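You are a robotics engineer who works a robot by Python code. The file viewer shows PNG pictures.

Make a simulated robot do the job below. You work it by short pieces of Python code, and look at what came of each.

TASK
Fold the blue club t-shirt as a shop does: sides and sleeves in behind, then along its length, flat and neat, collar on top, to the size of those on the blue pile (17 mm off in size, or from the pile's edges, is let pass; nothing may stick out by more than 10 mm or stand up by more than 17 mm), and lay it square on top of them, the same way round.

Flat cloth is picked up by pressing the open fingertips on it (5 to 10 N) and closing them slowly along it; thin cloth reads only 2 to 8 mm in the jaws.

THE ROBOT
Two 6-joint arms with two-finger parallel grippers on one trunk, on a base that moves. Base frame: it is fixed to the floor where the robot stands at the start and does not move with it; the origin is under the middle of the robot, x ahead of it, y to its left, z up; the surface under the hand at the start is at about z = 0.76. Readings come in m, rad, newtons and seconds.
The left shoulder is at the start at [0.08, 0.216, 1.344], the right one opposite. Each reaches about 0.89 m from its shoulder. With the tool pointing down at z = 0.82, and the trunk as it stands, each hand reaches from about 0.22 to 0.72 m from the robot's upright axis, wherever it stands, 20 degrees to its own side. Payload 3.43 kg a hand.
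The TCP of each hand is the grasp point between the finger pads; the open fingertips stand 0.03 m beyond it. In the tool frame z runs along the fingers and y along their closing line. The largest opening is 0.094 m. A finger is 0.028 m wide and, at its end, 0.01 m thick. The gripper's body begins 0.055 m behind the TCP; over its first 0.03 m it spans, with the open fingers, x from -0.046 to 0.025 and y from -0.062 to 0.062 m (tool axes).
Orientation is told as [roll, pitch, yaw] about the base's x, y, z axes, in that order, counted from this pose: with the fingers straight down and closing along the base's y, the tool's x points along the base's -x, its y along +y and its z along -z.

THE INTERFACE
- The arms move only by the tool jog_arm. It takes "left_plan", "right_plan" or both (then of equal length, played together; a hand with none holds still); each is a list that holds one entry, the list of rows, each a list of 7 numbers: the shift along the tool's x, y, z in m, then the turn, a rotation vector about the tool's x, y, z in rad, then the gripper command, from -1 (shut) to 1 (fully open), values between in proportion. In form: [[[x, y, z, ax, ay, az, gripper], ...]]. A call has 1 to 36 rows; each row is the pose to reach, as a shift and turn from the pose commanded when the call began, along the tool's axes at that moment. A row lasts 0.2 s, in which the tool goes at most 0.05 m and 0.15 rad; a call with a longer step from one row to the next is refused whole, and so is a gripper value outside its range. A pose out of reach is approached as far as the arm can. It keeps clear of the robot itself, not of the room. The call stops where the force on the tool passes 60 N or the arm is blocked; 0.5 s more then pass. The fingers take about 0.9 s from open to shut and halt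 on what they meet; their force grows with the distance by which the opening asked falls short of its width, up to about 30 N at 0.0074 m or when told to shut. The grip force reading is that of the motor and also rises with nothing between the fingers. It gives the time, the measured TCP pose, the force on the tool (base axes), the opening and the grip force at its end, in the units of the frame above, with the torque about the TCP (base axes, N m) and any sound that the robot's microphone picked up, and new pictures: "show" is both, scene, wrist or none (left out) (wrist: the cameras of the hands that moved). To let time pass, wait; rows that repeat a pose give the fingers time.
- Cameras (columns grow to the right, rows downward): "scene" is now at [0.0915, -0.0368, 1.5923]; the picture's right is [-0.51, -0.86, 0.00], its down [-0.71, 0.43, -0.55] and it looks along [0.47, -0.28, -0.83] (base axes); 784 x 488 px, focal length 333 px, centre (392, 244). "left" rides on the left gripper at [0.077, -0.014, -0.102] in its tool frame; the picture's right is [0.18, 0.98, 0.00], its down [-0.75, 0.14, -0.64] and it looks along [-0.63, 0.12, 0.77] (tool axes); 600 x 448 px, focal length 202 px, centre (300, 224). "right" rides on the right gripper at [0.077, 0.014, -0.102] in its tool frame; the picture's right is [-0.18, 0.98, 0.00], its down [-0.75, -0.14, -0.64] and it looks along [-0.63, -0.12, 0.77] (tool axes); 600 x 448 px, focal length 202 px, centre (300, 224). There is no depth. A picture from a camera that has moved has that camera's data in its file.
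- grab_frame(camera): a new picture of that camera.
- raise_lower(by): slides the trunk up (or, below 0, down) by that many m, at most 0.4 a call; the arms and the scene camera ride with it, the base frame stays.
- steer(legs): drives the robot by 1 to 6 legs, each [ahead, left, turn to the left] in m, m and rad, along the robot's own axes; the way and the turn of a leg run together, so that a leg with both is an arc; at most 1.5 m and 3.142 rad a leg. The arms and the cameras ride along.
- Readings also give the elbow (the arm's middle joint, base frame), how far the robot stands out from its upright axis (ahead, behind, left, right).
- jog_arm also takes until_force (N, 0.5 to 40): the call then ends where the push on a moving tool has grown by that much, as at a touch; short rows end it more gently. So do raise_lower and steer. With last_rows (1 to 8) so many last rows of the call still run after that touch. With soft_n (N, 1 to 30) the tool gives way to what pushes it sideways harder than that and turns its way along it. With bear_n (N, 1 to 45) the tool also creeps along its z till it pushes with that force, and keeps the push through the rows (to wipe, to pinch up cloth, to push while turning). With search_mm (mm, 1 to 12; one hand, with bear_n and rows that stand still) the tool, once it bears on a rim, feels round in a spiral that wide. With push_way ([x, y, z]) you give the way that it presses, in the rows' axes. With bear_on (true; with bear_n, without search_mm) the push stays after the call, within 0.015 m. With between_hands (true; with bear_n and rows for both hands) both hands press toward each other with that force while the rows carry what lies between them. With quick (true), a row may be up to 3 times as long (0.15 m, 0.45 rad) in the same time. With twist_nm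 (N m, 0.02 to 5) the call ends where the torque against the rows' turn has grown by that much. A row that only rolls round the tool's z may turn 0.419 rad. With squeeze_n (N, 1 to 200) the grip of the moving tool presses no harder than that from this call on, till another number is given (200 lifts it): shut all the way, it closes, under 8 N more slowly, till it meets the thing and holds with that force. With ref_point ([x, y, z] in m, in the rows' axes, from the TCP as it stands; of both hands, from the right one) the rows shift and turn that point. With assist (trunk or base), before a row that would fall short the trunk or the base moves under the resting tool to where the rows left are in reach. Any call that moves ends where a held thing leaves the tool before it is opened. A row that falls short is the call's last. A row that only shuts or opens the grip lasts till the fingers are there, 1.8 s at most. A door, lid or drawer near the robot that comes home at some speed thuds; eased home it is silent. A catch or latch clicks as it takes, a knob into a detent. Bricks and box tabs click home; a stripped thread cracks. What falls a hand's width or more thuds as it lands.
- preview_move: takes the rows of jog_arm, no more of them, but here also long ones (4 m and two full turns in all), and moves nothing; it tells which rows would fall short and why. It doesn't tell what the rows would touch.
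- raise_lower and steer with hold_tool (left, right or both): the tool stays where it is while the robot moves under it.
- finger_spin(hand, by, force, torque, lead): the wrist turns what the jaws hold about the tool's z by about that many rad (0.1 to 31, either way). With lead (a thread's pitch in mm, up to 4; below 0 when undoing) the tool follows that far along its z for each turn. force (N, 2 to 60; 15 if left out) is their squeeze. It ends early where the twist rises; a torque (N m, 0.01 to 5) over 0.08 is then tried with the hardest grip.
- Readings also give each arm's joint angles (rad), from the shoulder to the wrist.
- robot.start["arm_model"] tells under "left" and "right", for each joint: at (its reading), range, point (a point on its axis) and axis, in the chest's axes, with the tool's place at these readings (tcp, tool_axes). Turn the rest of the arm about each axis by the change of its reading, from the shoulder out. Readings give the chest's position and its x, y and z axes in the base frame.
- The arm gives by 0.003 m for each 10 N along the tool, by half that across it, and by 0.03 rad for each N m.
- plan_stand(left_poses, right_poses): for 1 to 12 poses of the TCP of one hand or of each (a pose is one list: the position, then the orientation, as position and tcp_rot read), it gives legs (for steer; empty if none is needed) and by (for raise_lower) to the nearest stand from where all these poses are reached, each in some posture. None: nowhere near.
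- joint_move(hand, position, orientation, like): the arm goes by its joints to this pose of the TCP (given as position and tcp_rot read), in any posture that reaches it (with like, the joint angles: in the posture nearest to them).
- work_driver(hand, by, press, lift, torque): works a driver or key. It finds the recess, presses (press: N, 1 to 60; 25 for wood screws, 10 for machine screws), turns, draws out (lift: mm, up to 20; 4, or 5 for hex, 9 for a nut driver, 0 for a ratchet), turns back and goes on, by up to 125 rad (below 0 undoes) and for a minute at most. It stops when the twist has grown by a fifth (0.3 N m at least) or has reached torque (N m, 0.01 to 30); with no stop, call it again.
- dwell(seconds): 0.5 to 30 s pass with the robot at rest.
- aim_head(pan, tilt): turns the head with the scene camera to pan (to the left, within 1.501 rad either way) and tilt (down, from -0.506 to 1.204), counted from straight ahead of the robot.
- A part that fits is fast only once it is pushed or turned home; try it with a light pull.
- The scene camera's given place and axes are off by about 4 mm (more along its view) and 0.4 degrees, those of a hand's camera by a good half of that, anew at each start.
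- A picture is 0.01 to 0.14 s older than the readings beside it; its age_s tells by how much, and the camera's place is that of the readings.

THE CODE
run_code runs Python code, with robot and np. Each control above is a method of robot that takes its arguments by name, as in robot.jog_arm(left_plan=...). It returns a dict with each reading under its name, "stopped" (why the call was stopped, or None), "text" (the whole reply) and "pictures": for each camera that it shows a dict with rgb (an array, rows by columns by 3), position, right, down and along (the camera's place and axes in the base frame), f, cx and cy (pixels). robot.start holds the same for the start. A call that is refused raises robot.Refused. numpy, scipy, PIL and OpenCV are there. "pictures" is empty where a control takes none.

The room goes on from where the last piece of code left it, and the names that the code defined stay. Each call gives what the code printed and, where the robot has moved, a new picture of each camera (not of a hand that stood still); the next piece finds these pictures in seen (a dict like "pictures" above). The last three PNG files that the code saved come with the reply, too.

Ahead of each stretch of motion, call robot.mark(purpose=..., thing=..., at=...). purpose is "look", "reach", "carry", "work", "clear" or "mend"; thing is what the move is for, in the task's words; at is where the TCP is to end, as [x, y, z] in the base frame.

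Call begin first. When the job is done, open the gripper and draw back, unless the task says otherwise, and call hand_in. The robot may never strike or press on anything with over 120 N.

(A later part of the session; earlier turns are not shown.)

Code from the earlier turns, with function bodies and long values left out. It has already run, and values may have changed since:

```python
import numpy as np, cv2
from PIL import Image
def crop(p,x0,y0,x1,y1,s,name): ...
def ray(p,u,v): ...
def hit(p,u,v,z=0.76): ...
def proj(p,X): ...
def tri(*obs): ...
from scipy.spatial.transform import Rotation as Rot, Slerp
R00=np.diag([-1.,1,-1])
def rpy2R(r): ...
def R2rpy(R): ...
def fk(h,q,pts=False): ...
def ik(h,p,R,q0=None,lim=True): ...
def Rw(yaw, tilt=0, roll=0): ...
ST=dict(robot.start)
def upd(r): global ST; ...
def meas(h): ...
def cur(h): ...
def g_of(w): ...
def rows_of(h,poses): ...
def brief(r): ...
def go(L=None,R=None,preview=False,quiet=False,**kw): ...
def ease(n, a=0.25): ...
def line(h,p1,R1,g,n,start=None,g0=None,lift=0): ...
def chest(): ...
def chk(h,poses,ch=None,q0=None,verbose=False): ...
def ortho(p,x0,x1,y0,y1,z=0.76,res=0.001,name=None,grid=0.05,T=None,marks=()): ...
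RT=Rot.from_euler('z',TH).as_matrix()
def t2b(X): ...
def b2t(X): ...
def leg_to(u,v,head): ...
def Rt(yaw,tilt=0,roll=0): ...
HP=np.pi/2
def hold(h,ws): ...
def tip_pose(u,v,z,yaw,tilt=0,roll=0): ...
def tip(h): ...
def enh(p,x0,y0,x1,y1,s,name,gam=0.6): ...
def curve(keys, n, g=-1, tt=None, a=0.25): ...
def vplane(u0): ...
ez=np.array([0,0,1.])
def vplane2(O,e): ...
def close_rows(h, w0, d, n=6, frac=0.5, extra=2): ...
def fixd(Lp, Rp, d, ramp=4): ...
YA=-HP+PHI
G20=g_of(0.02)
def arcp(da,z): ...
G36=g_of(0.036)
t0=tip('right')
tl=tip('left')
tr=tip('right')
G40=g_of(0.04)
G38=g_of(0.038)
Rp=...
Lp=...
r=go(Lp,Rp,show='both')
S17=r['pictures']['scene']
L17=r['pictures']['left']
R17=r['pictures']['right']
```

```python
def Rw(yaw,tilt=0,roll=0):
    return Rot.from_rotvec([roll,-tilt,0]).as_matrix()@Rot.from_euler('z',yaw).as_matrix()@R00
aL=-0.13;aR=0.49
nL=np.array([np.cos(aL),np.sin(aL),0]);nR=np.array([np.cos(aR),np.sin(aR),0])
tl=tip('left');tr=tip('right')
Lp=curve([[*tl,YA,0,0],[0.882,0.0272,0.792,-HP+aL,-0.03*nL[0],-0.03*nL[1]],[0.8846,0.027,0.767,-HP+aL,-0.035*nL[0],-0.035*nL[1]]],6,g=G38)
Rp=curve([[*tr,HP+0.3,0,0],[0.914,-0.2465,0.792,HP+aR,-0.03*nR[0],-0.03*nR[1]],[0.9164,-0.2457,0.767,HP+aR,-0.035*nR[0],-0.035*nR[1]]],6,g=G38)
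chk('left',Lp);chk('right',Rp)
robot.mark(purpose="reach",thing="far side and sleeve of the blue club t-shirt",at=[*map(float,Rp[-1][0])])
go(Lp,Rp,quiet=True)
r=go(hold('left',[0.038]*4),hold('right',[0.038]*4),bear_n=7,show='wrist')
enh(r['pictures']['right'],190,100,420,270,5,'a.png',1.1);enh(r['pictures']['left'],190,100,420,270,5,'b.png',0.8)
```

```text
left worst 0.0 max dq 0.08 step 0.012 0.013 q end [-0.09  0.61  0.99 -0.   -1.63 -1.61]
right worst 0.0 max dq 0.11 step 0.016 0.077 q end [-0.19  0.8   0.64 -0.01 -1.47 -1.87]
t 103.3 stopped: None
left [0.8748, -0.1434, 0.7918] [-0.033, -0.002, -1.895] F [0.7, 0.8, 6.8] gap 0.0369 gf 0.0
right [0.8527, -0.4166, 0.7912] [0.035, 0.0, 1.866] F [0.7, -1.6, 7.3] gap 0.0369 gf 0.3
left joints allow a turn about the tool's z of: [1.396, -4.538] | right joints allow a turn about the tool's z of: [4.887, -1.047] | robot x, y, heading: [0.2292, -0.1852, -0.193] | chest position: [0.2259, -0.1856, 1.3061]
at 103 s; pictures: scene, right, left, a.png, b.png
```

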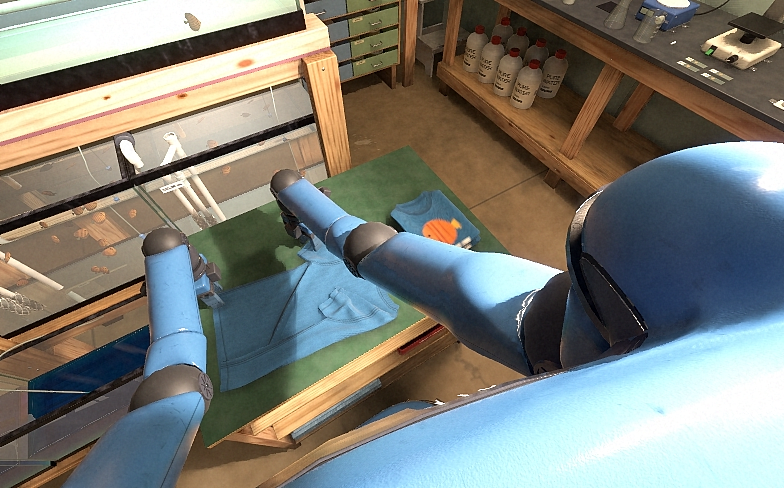

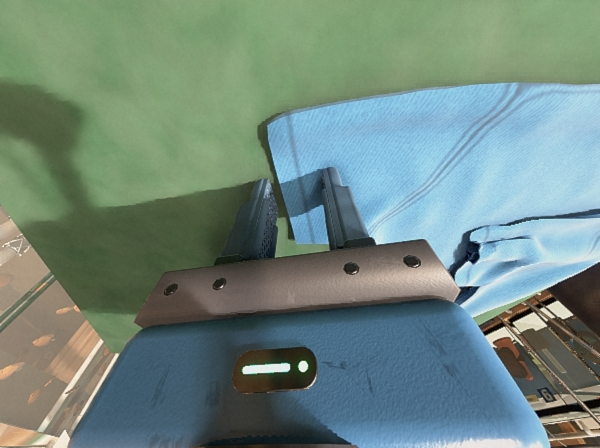

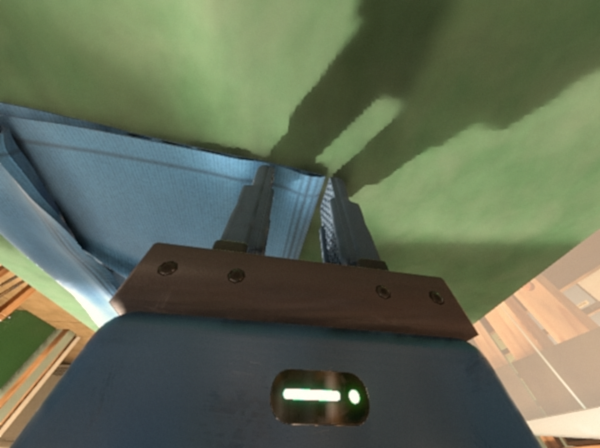

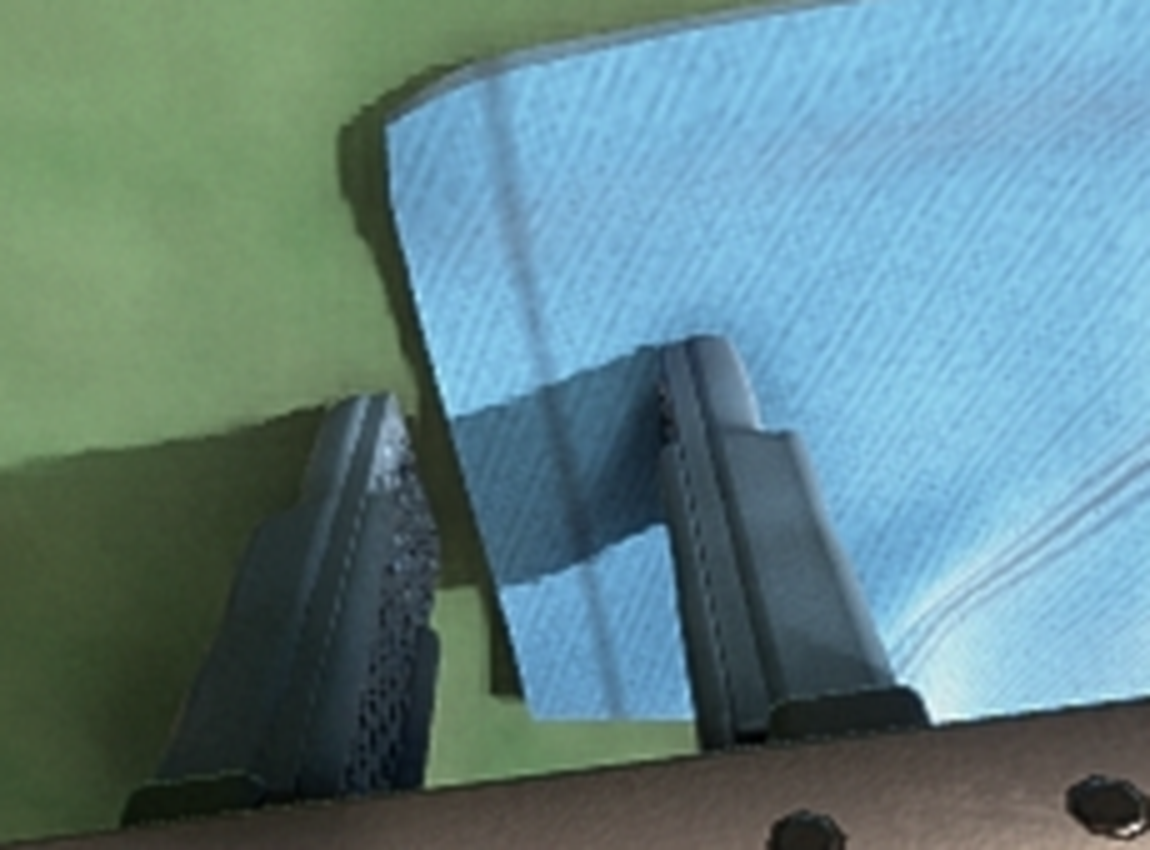

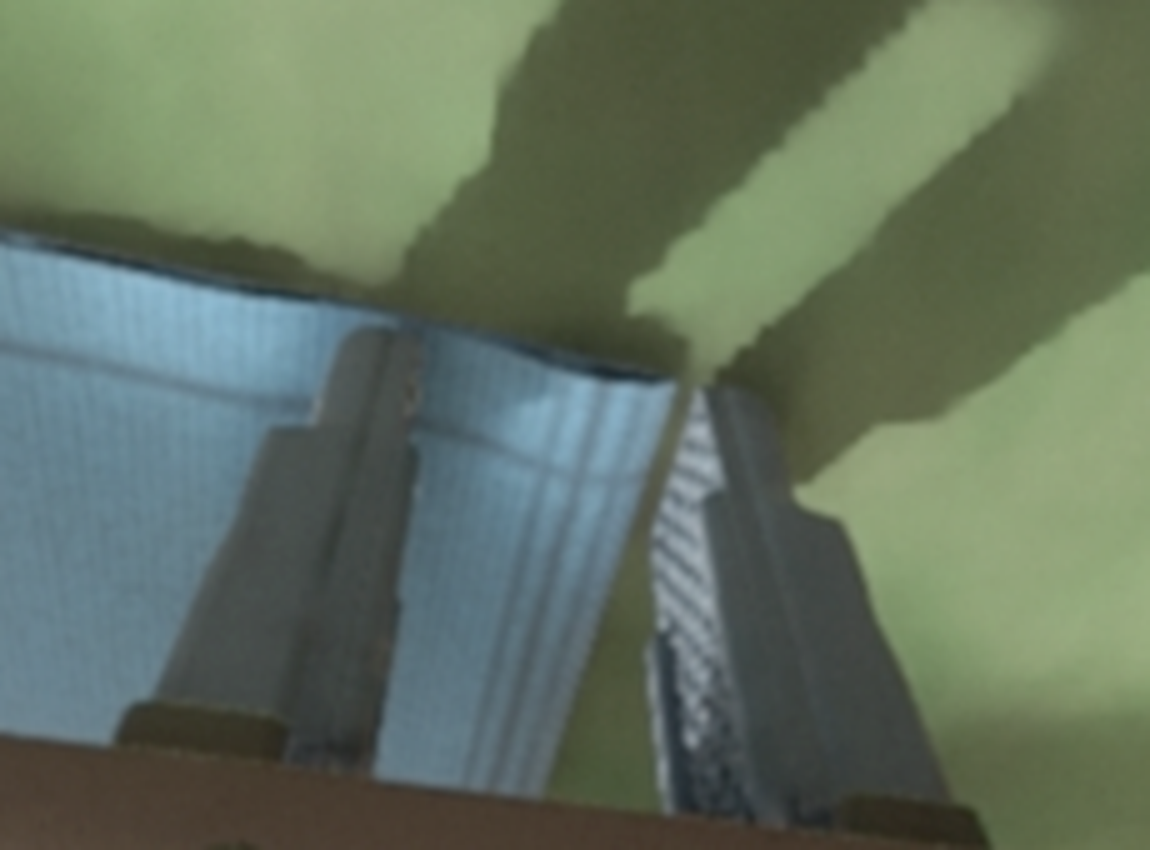

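```python
robot.mark(purpose="work",thing="far side and sleeve of the blue club t-shirt",at=[*map(float,meas('right')[0]-t2b(nR)*0.015)])
r=go(close_rows('left',0.038,-nL,n=8,frac=0.4,extra=3),close_rows('right',0.038,-nR,n=8,frac=0.4,extra=3),bear_n=7,show='wrist')
print(tip('left'),tip('right'))
enh(r['pictures']['right'],190,100,420,270,5,'a.png',1.1);enh(r['pictures']['left'],190,100,420,270,5,'b.png',0.7)
```

```text
t 105.7 stopped: None
left [0.8623, -0.1397, 0.7922] [-0.028, 0.002, -1.895] F [3.3, -0.8, 6.8] gap 0.0049 gf 3.1
right [0.8407, -0.4209, 0.792] [0.026, 0.002, 1.864] F [3.2, 1.3, 5.9] gap 0.0046 gf 3.7
left joints allow a turn about the tool's z of: [1.396, -4.538] | right joints allow a turn about the tool's z of: [4.887, -1.047] | robot x, y, heading: [0.2293, -0.1852, -0.193] | chest position: [0.2271, -0.1858, 1.3059]
[0.87226008 0.02845575 0.76221182] [ 0.90515975 -0.25225304  0.7620102 ]
at 106 s; pictures: scene, right, left, a.png, b.png
```

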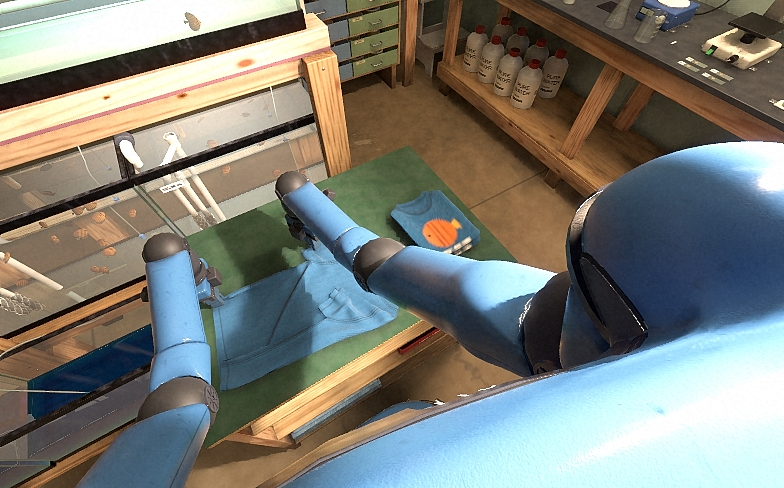

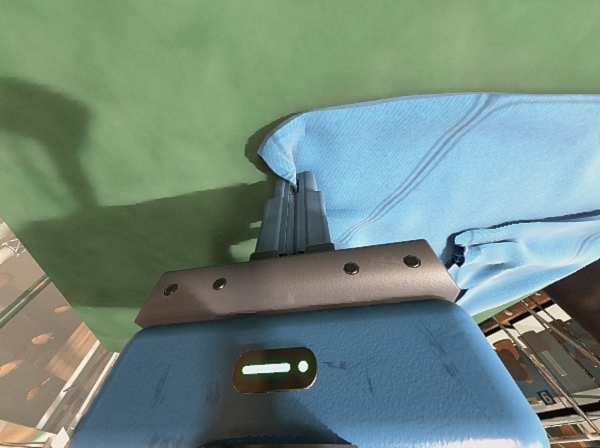

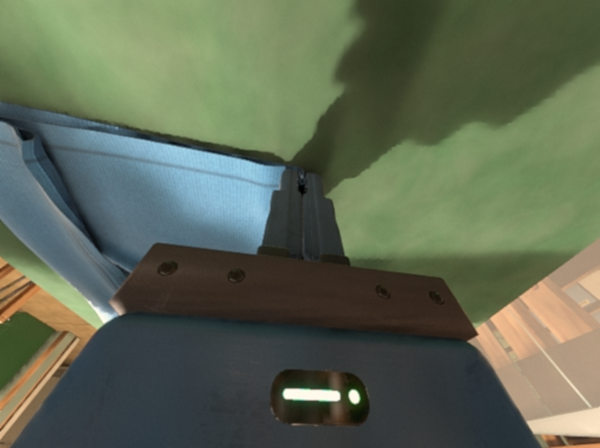

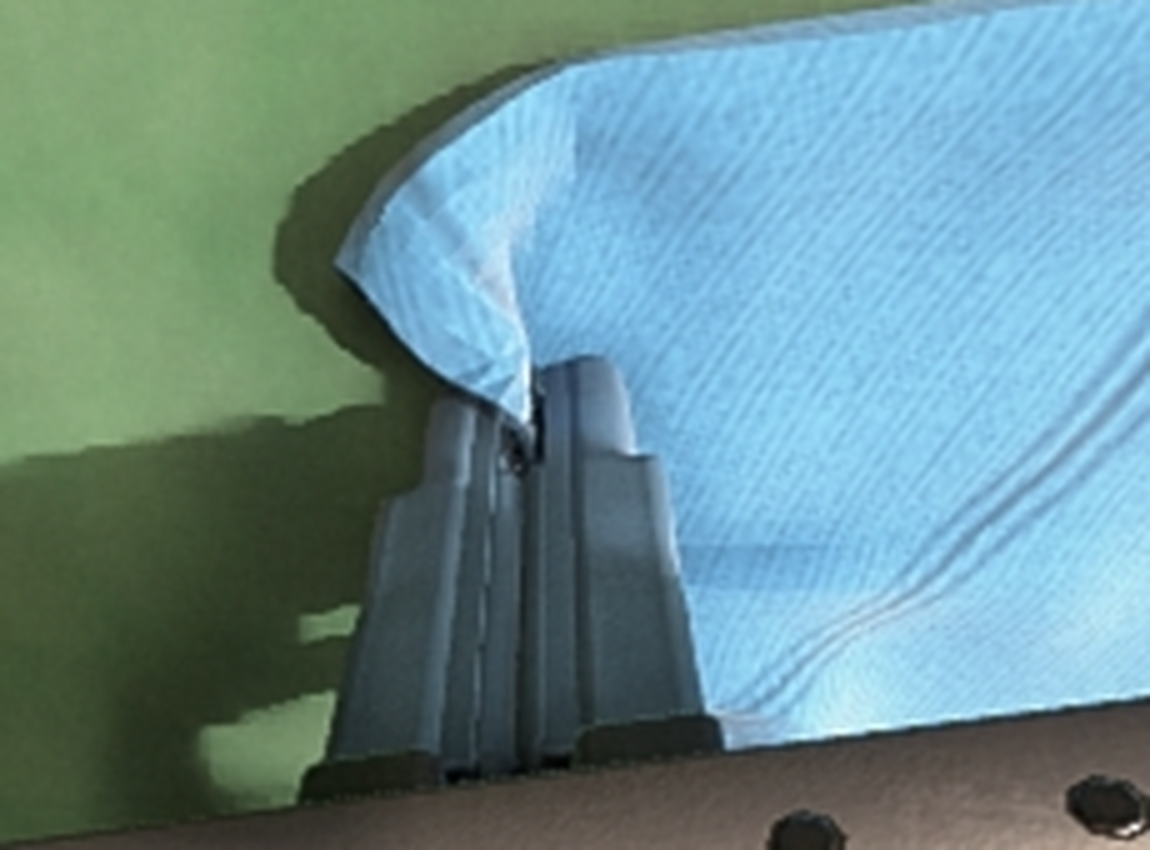

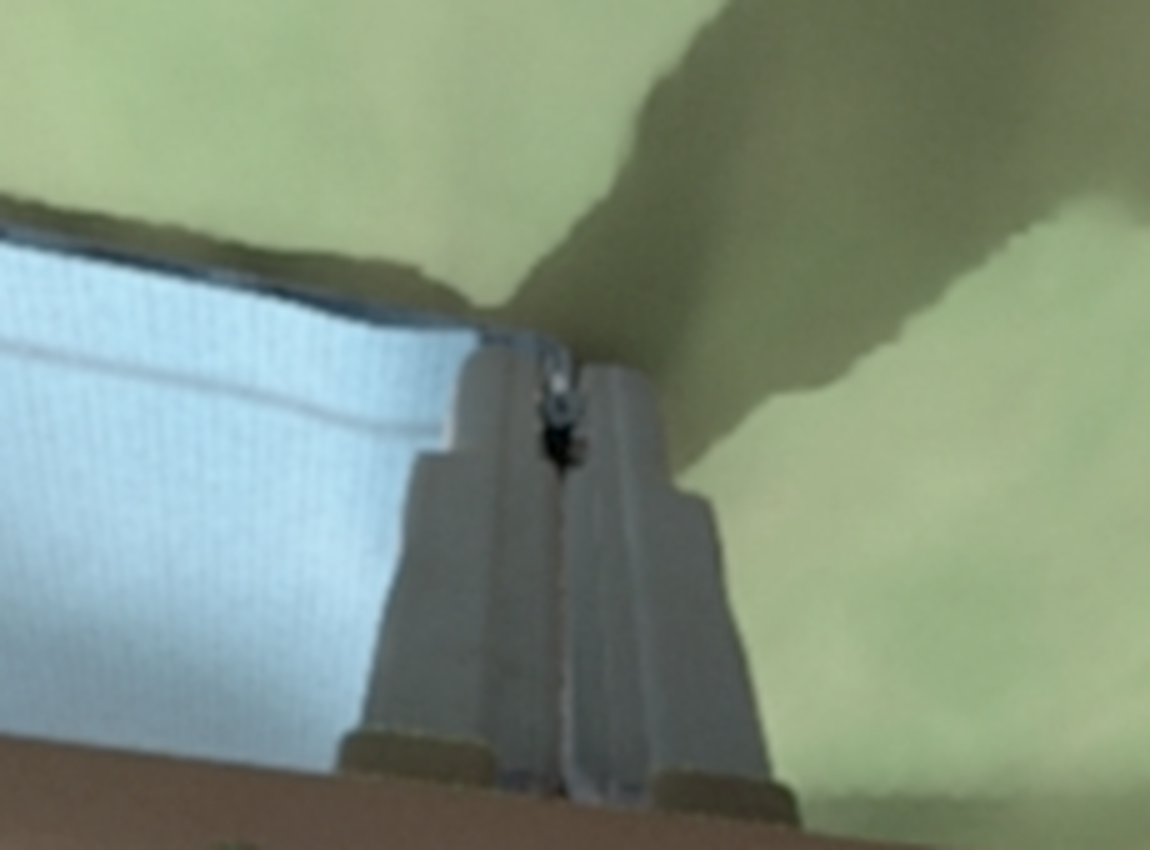

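```python
am=-0.119;nM=np.array([np.cos(am),np.sin(am),0]);mM=np.array([-np.sin(am),np.cos(am),0]);M0=np.array([0.8235,0,0])
def foldkeys(h,y0,y1,a0,a1,zend,rollmid,dv=0):
    t0=tip(h);d=(t0-M0)@nM-0.001;foot=t0-d*nM;foot[2]=0.762;K=[]
    for f in np.linspace(0,1,9):
        th=np.pi*f
        p=foot+nM*d*np.cos(th)+ez*(d*0.88*np.sin(th)+(zend-0.762)*f)+mM*dv*min(1,2*f)
        if f==0:p=t0
        lean=np.interp(f,[0,0.25,0.5,0.8,1],[-0.03,0.08,0.27,0.6,0.7]);a=a0+(a1-a0)*f
        K.append([*p,y0+(y1-y0)*f,lean*np.cos(a),lean*np.sin(a)+rollmid*np.sin(th)**2])
    return K
KL=foldkeys('left',-HP+aL,-HP+am,aL,am,0.779,0,dv=0.003)
KR=foldkeys('right',HP+aR,HP+2*am-aR,aR,2*am-aR,0.789,-0.2)
print(np.round(KL,3));print(np.round(KR,3))
tt=np.linspace(0,1,9)
Lp=hold('left',[0])+curve(KL,20,tt=tt);Rp=hold('right',[0])+curve(KR,20,tt=tt)
chk('left',Lp);chk('right',Rp)
pv=go(Lp,Rp,preview=True)
```

```text
[[ 0.872  0.028  0.762 -1.701 -0.03   0.004]
 [ 0.869  0.03   0.779 -1.699  0.025 -0.003]
 [ 0.86   0.031  0.794 -1.698  0.079 -0.01 ]
 [ 0.846  0.034  0.804 -1.697  0.174 -0.022]
 [ 0.829  0.037  0.809 -1.695  0.268 -0.034]
 [ 0.812  0.039  0.808 -1.694  0.404 -0.05 ]
 [ 0.798  0.04   0.802 -1.693  0.541 -0.066]
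 [ 0.788  0.041  0.792 -1.691  0.633 -0.077]
 [ 0.785  0.042  0.779 -1.69   0.695 -0.083]]
[[ 0.905 -0.252  0.762  2.061 -0.026 -0.014]
 [ 0.897 -0.251  0.802  1.909  0.024 -0.021]
 [ 0.873 -0.248  0.837  1.756  0.079 -0.085]
 [ 0.838 -0.244  0.862  1.604  0.175 -0.165]
 [ 0.796 -0.239  0.872  1.452  0.268 -0.232]
 [ 0.754 -0.234  0.868  1.3    0.393 -0.28 ]
 [ 0.719 -0.23   0.851  1.147  0.497 -0.324]
 [ 0.695 -0.227  0.823  0.995  0.535 -0.376]
 [ 0.687 -0.226  0.789  0.843  0.523 -0.466]]
left worst 0.0 max dq 0.09 step 0.01 0.07 q end [-0.06 -0.16  1.9   0.05 -1.04 -1.64]
right worst 0.0 max dq 0.14 step 0.023 0.102 q end [-0.77 -0.07  1.85 -0.7  -1.68 -0.18]
every row is in reach
at 106 s; pictures: scene
```

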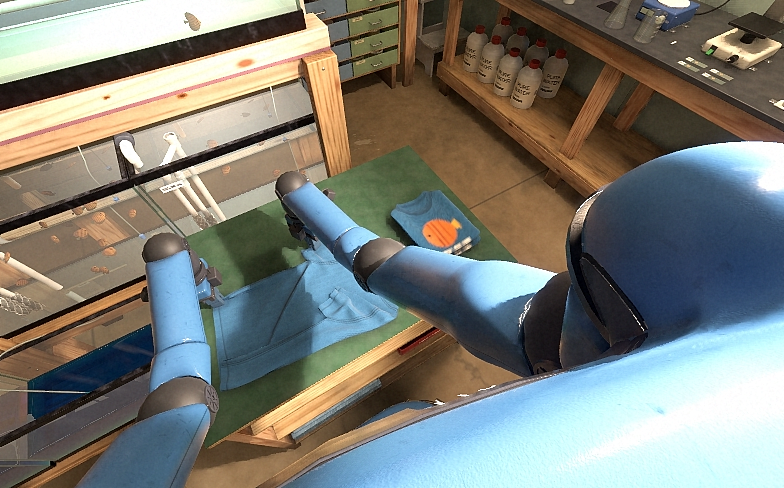

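```python
robot.mark(purpose="work",thing="far side and sleeve of the blue club t-shirt",at=[*map(float,Rp[-1][0])])
r=go(Lp,Rp,show='both')
S18=r['pictures']['scene'];L18=r['pictures']['left'];R18=r['pictures']['right']
def guides(im,x0,x1,y0,y1,res,lines):
    for (a,b) in lines:
        cv2.line(im,(int((y1-a[1])/res),int((x1-a[0])/res)),(int((y1-b[1])/res),int((x1-b[0])/res)),(255,0,0),1)
    return im
GL=[((0.6415+0.119*0.12,0.12),(0.6415-0.119*0.42,-0.42)),((0.8195+0.119*0.12,0.12),(0.8195-0.119*0.42,-0.42))]
im=ortho(S18,0.52,0.96,-0.44,0.16,z=0.772,res=0.0005,T=t2b);Image.fromarray(guides(im,0.52,0.96,-0.44,0.16,0.0005,GL)).save('a.png')
```

```text
t 110.2 stopped: None
left [0.7582, -0.1026, 0.7974] [0.698, -0.003, -1.882] F [1.2, 0.3, 0.8] gap 0.0034 gf 29.9
right [0.6159, -0.3384, 0.8076] [-0.698, 0.0, 0.649] F [-2.3, 1.3, -0.9] gap 0.003 gf 30.0
left joints allow a turn about the tool's z of: [1.222, -4.538] | right joints allow a turn about the tool's z of: [3.142, -2.793] | robot x, y, heading: [0.2292, -0.1852, -0.193] | chest position: [0.2279, -0.1859, 1.3059]
at 110 s; pictures: scene, right, left, a.png
```

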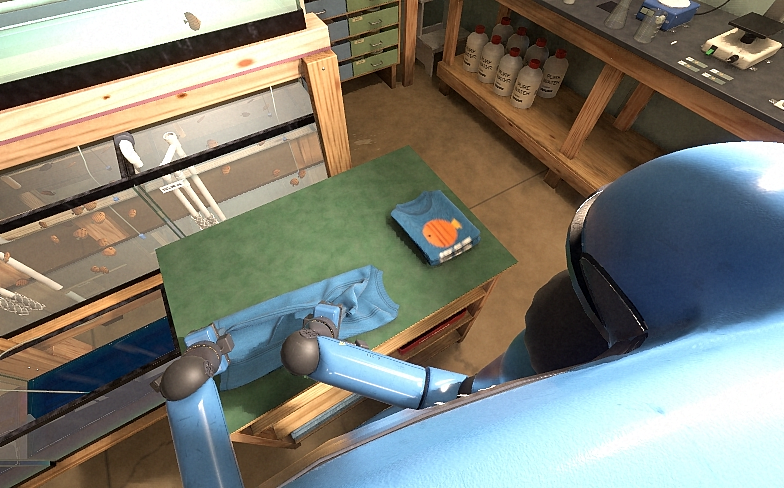

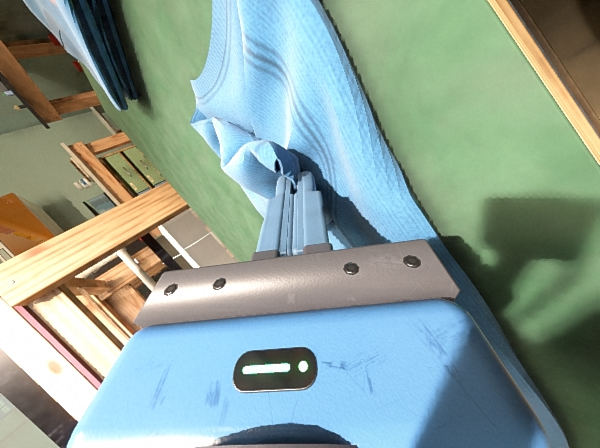

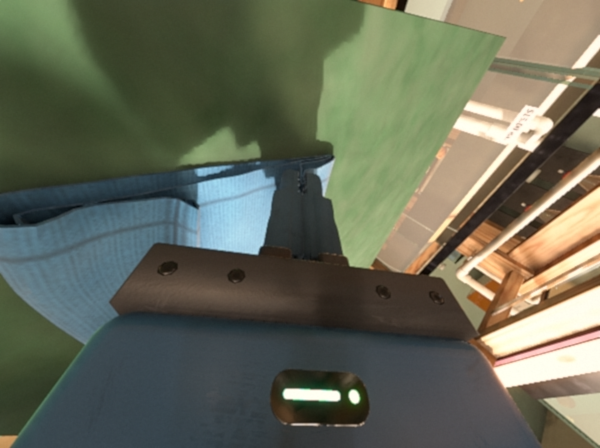

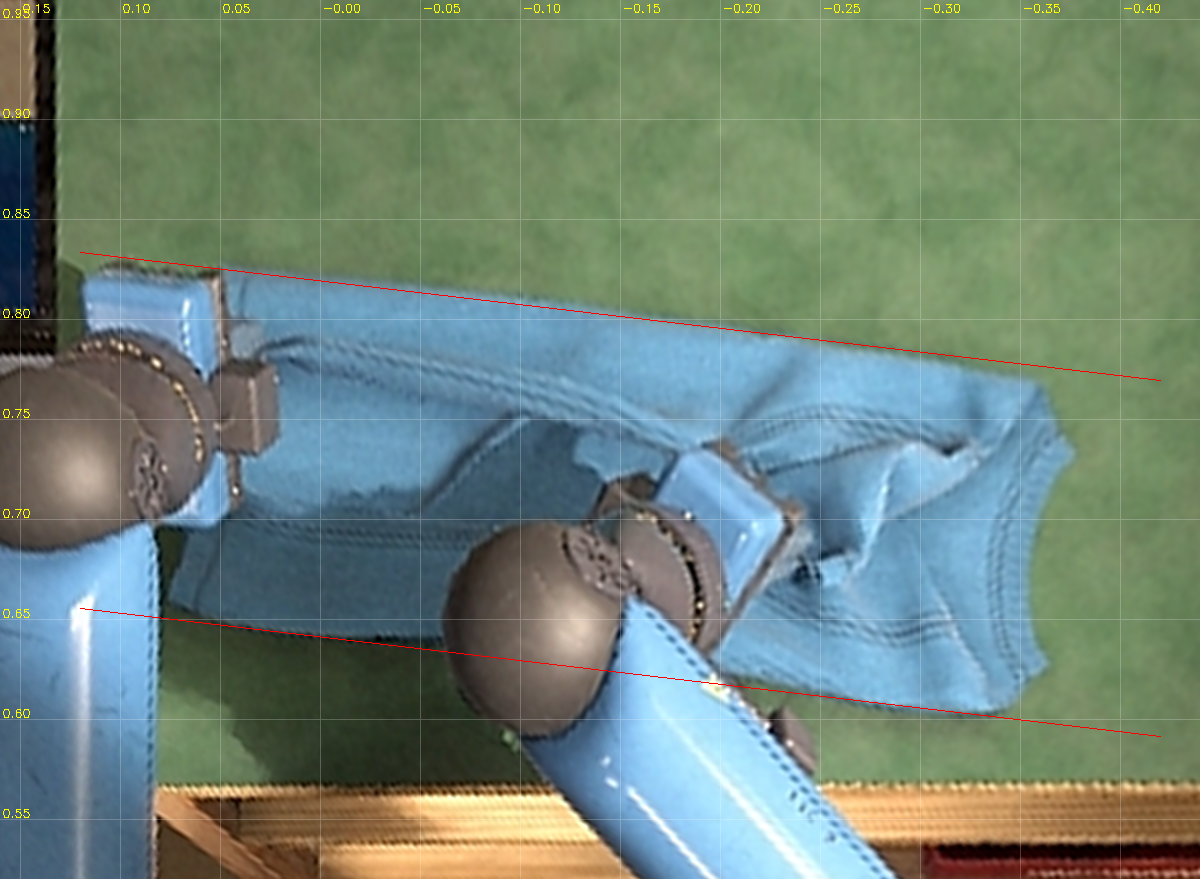

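```python
enh(S18,300,250,410,345,11,'a.png',1.0)
enh(R18,170,50,370,230,6,'b.png',1.6)
print(tip('right'))
```

```text
[ 0.6837541  -0.22682524  0.78461613]
at 110 s; pictures: a.png, b.png
```

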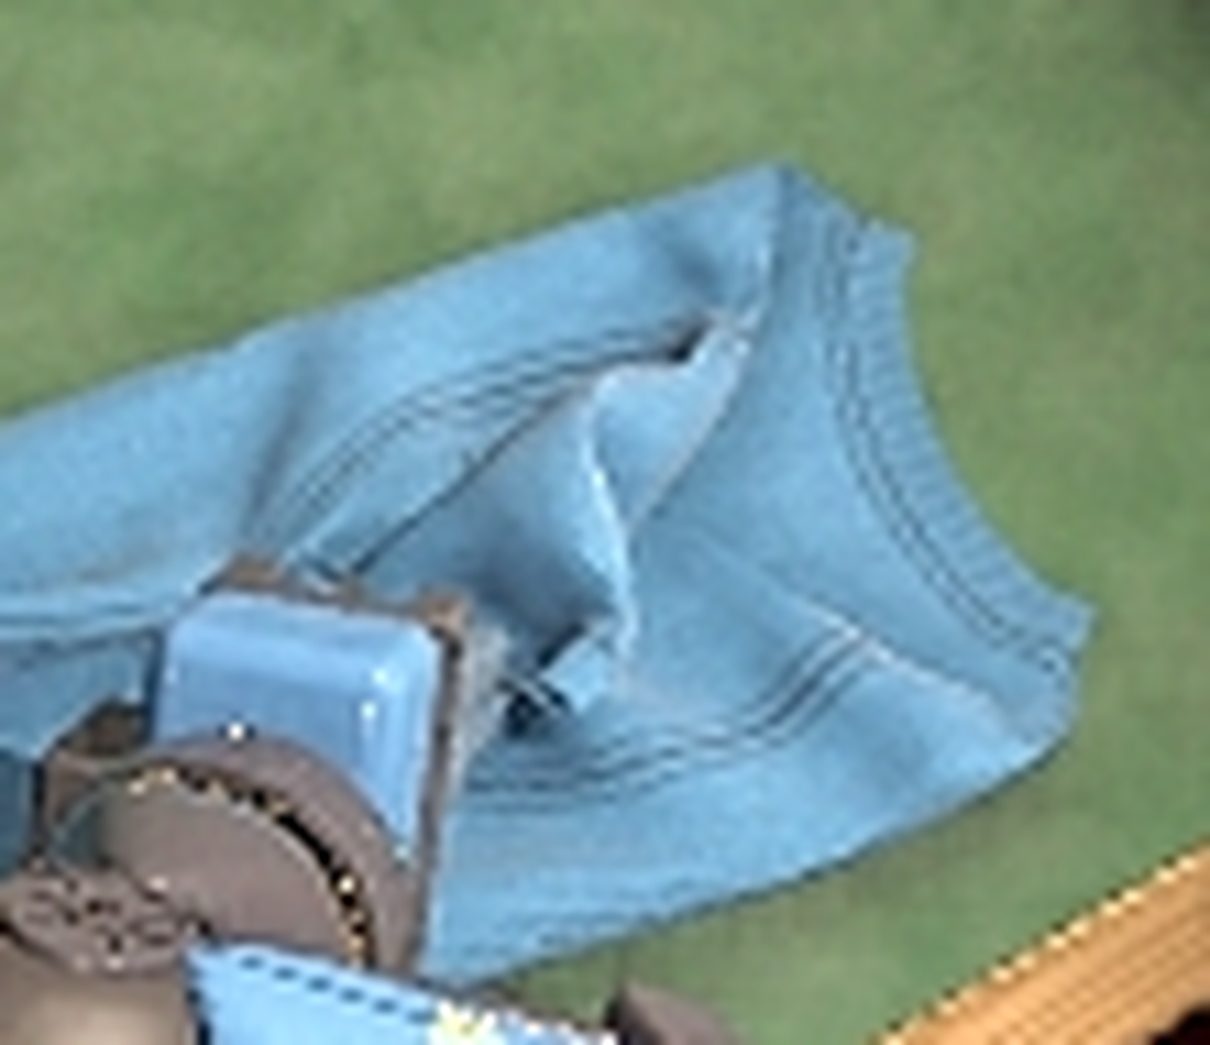

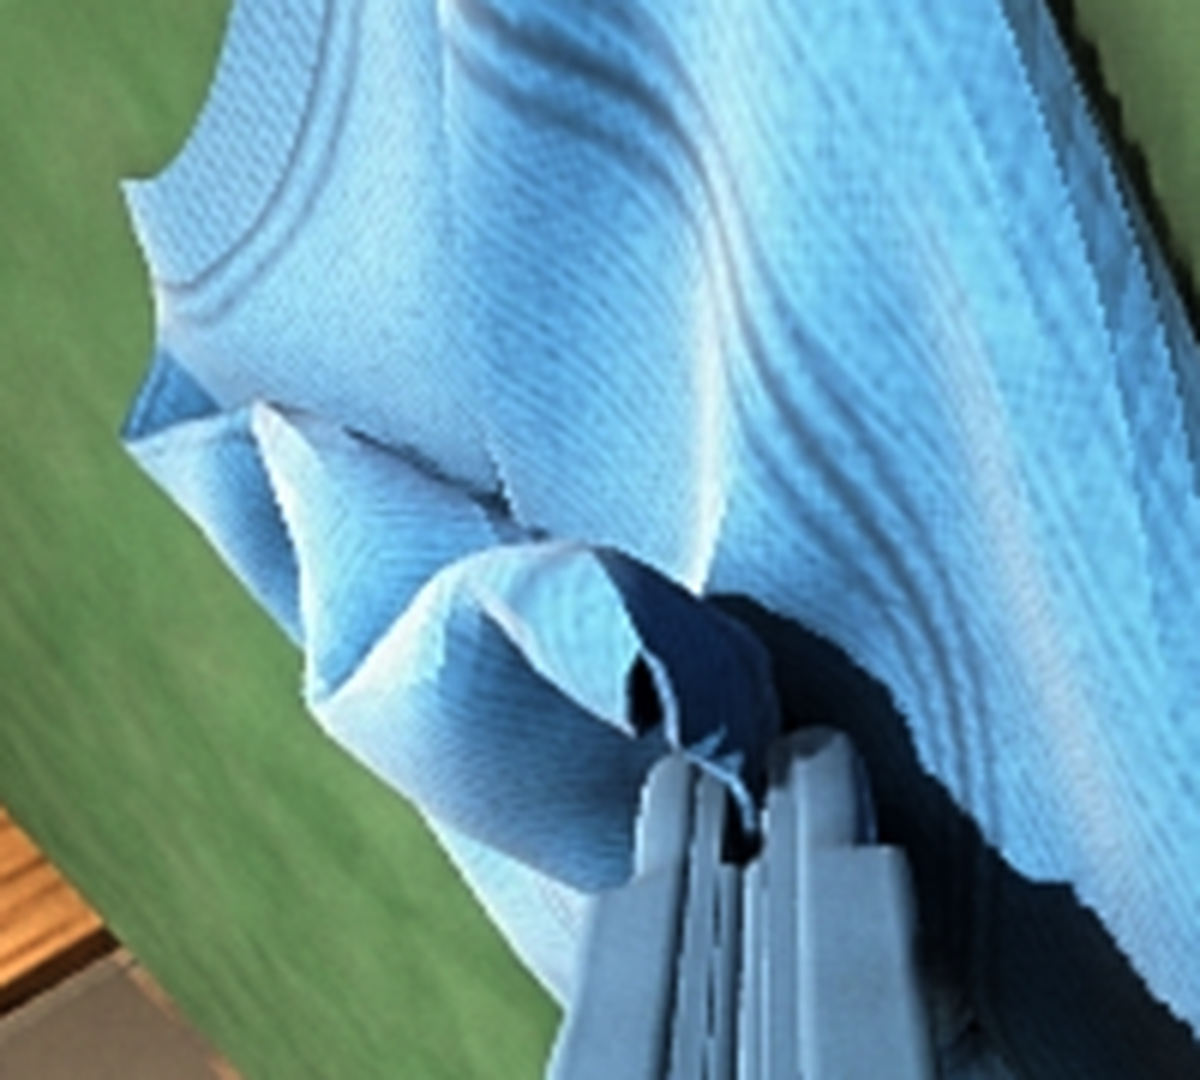

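```python
def keyof(h):
    p,R=meas(h);Rr=RT.T@R@R00
    zt=(RT.T@R)[:,2];ang=np.arccos(np.clip(-zt[2],-1,1));n=np.hypot(zt[0],zt[1])+1e-12
    a,b=ang*zt[0]/n,ang*zt[1]/n
    Rz=Rot.from_rotvec([b,-a,0]).as_matrix().T@Rr
    return np.array([*tip(h),np.arctan2(Rz[1,0],Rz[0,0]),a,b])
kl=keyof('left');kr=keyof('right');print(np.round(kl,3),np.round(kr,3))
def K(k,dp=(0,0,0),yaw=None,lean=None):
    k=np.array(k,float).copy();k[:3]+=dp
    if yaw is not None:k[3]=yaw
    if lean is not None:k[4:6]=lean
    return k
dR=np.array([np.cos(2*am-aR),np.sin(2*am-aR),0])
Lp=[(*tip_pose(*K(kl,0.003*ez)),G20),(*tip_pose(*K(kl,0.005*ez-0.001*nM)),G20),(*tip_pose(*K(kl,0.006*ez-0.004*nM)),G20)]
Rp=[(*tip_pose(*K(kr,0.003*ez)),G20),(*tip_pose(*K(kr,0.005*ez-0.001*dR)),G20),(*tip_pose(*K(kr,0.006*ez-0.004*dR)),G20)]
Lp+=curve([K(kl,0.006*ez-0.004*nM),K(kl,0.016*ez-0.028*nM),K(kl,0.04*ez-0.035*nM,lean=(0.5,-0.05)),K(kl,0.06*ez-0.01*nM+0.01*mM,lean=(0.2,0))],11,g=G20)
Rp+=curve([K(kr,0.006*ez-0.004*dR),K(kr,0.016*ez-0.032*dR),K(kr,0.045*ez-0.04*dR,yaw=1.05,lean=(0.45,-0.25)),[0.69,-0.33,0.85,1.4,0.3,0]],11,g=G20,tt=[0,0.22,0.5,1])
chk('left',Lp);chk('right',Rp)
robot.mark(purpose="clear",thing="blue club t-shirt",at=[*map(float,Rp[-1][0])])
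r=go(Lp,Rp,show='both')
S19=r['pictures']['scene'];L19=r['pictures']['left'];R19=r['pictures']['right']
im=ortho(S19,0.52,0.96,-0.44,0.16,z=0.772,res=0.0005,T=t2b);Image.fromarray(guides(im,0.52,0.96,-0.44,0.16,0.0005,GL)).save('a.png')
enh(R19,150,60,450,290,4,'b.png',1.5);enh(L19,150,70,450,290,4,'c.png',0.8)
```

```text
[ 0.783  0.042  0.774 -1.688  0.693 -0.085] [ 0.684 -0.227  0.785  0.842  0.521 -0.465]
left worst 0.0 max dq 0.15 step 0.012 0.084 q end [-0.06  0.15  1.9  -0.01 -1.84 -1.63]
right worst 0.0 max dq 0.23 step 0.041 0.142 q end [-0.09 -0.12  2.24 -0.03 -1.82 -1.32]
t 113.9 stopped: None
left [0.7645, -0.0953, 0.8637] [0.201, 0.026, -1.881] F [0.5, 0.2, 0.5] gap 0.0198 gf 0.0
right [0.6049, -0.4538, 0.8784] [-0.295, -0.047, 1.215] F [-1.3, 1.5, 0.4] gap 0.0198 gf 0.1
left joints allow a turn about the tool's z of: [1.222, -4.538] | right joints allow a turn about the tool's z of: [4.189, -1.571] | robot x, y, heading: [0.2292, -0.1852, -0.193] | chest position: [0.2276, -0.1861, 1.3059]
at 114 s; pictures: scene, right, left, a.png, b.png, c.png
```

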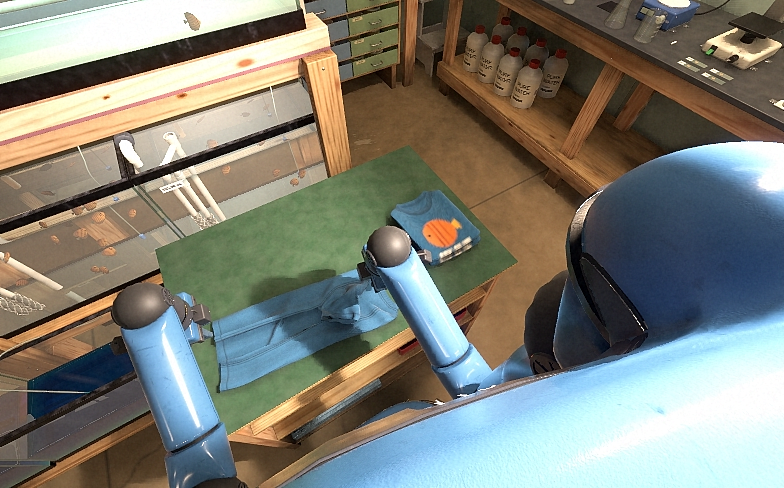

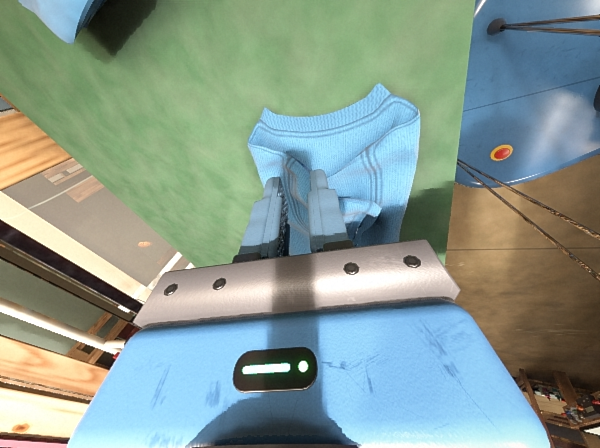

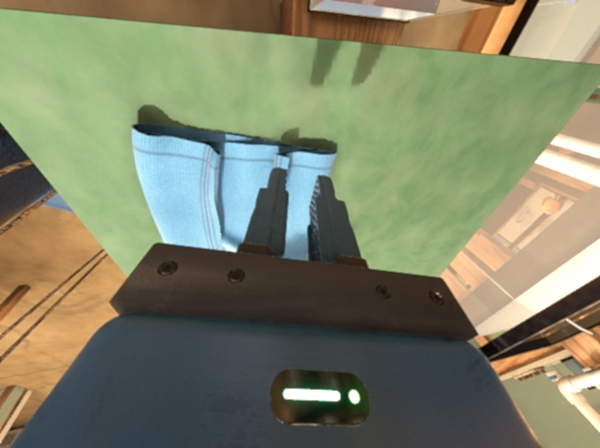

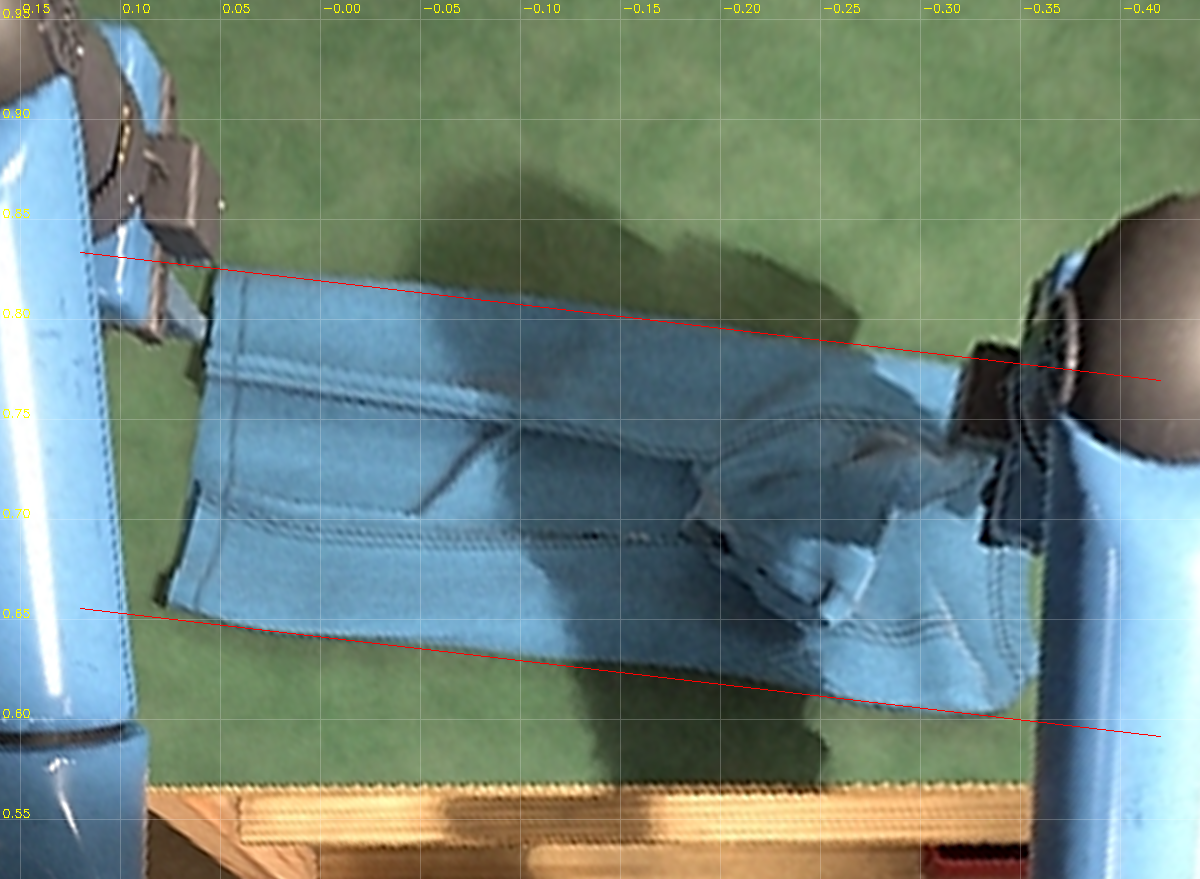

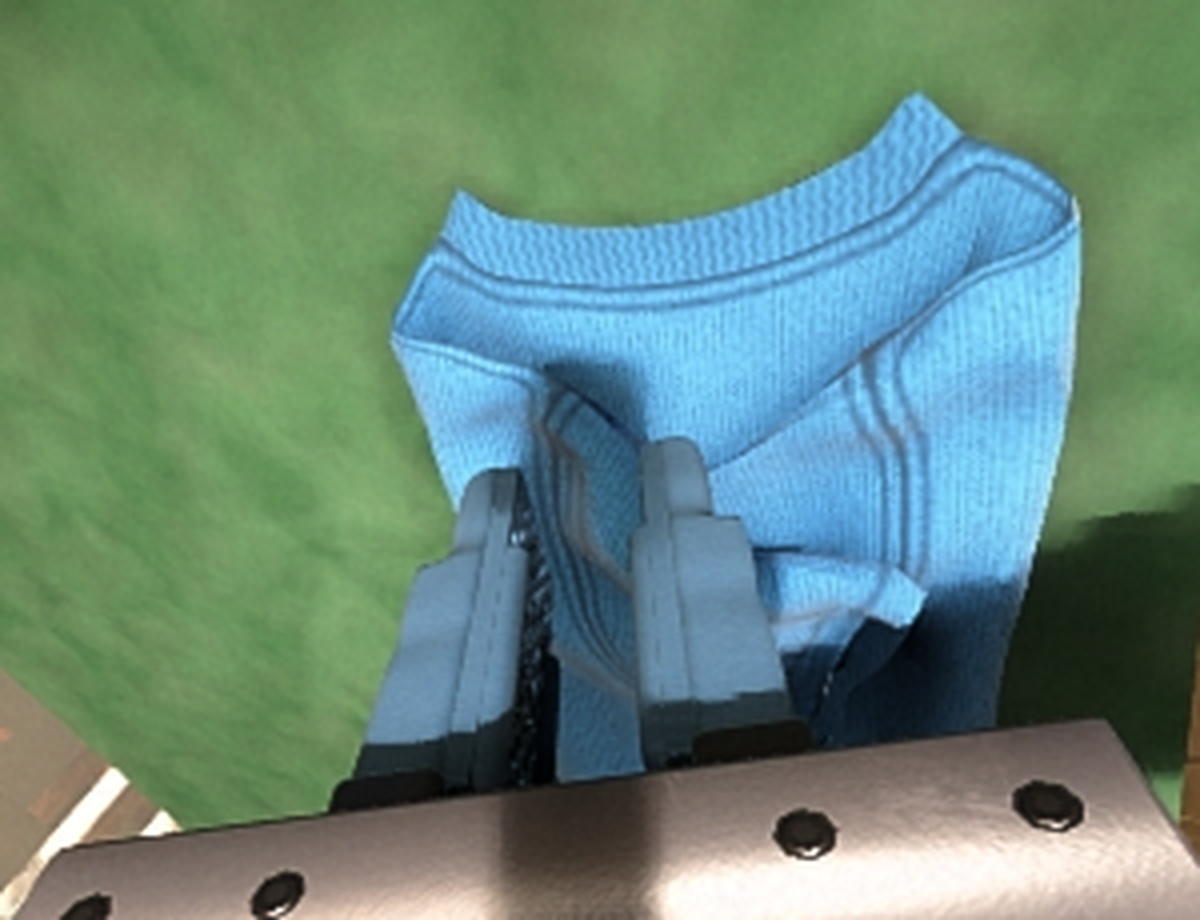

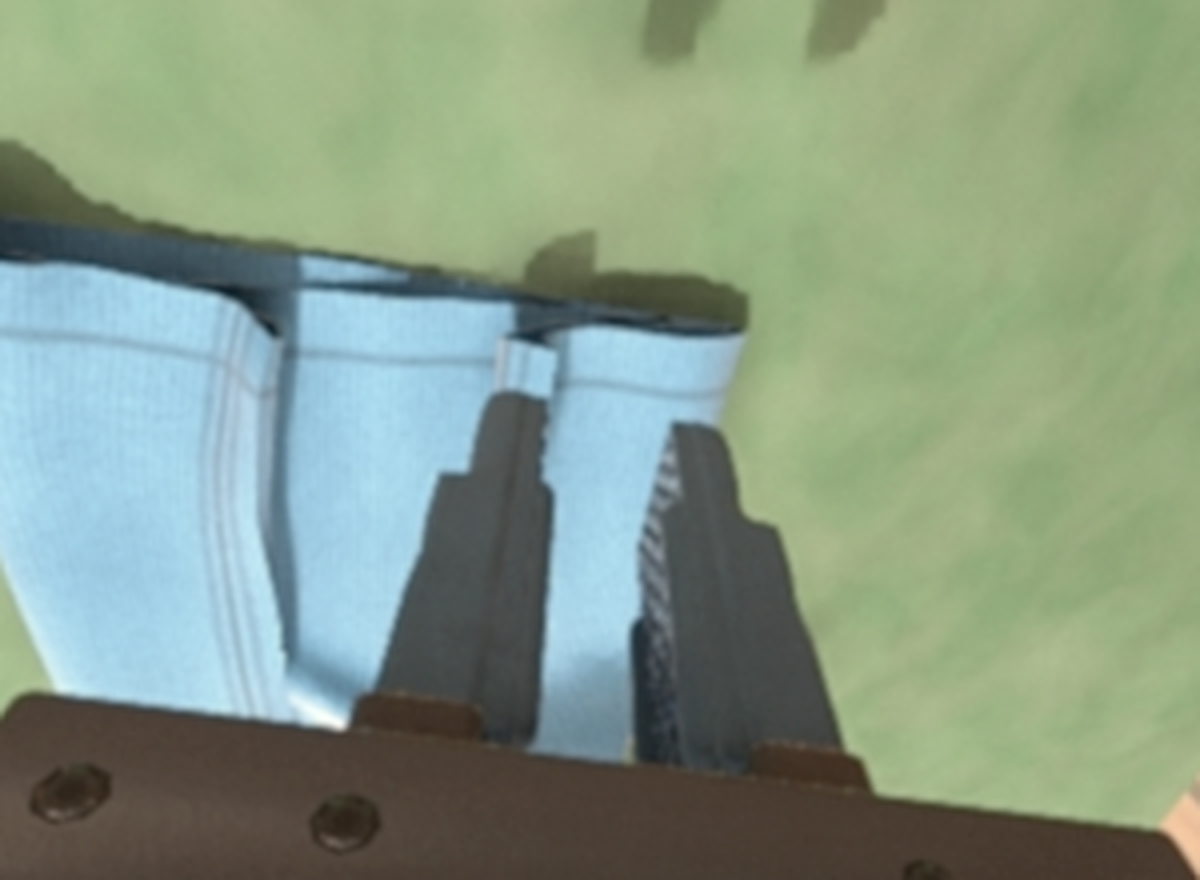

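```python
enh(S19,305,260,405,340,12,'a.png',0.8)
a=ortho(R19,0.58,0.80,-0.40,-0.16,z=0.775,res=0.0004,T=t2b,grid=0.02)
b=ortho(S19,0.58,0.80,-0.40,-0.16,z=0.775,res=0.0004,T=t2b,grid=0.02)
Image.fromarray(np.hstack([a,b])).save('b.png')
print(b2t(R19['position']),b2t(S19['position']))
```

```text
[ 0.62461184 -0.40257136  0.9684    ] [ 0.3502987  -0.17567297  1.5549    ]
at 114 s; pictures: a.png, b.png
```

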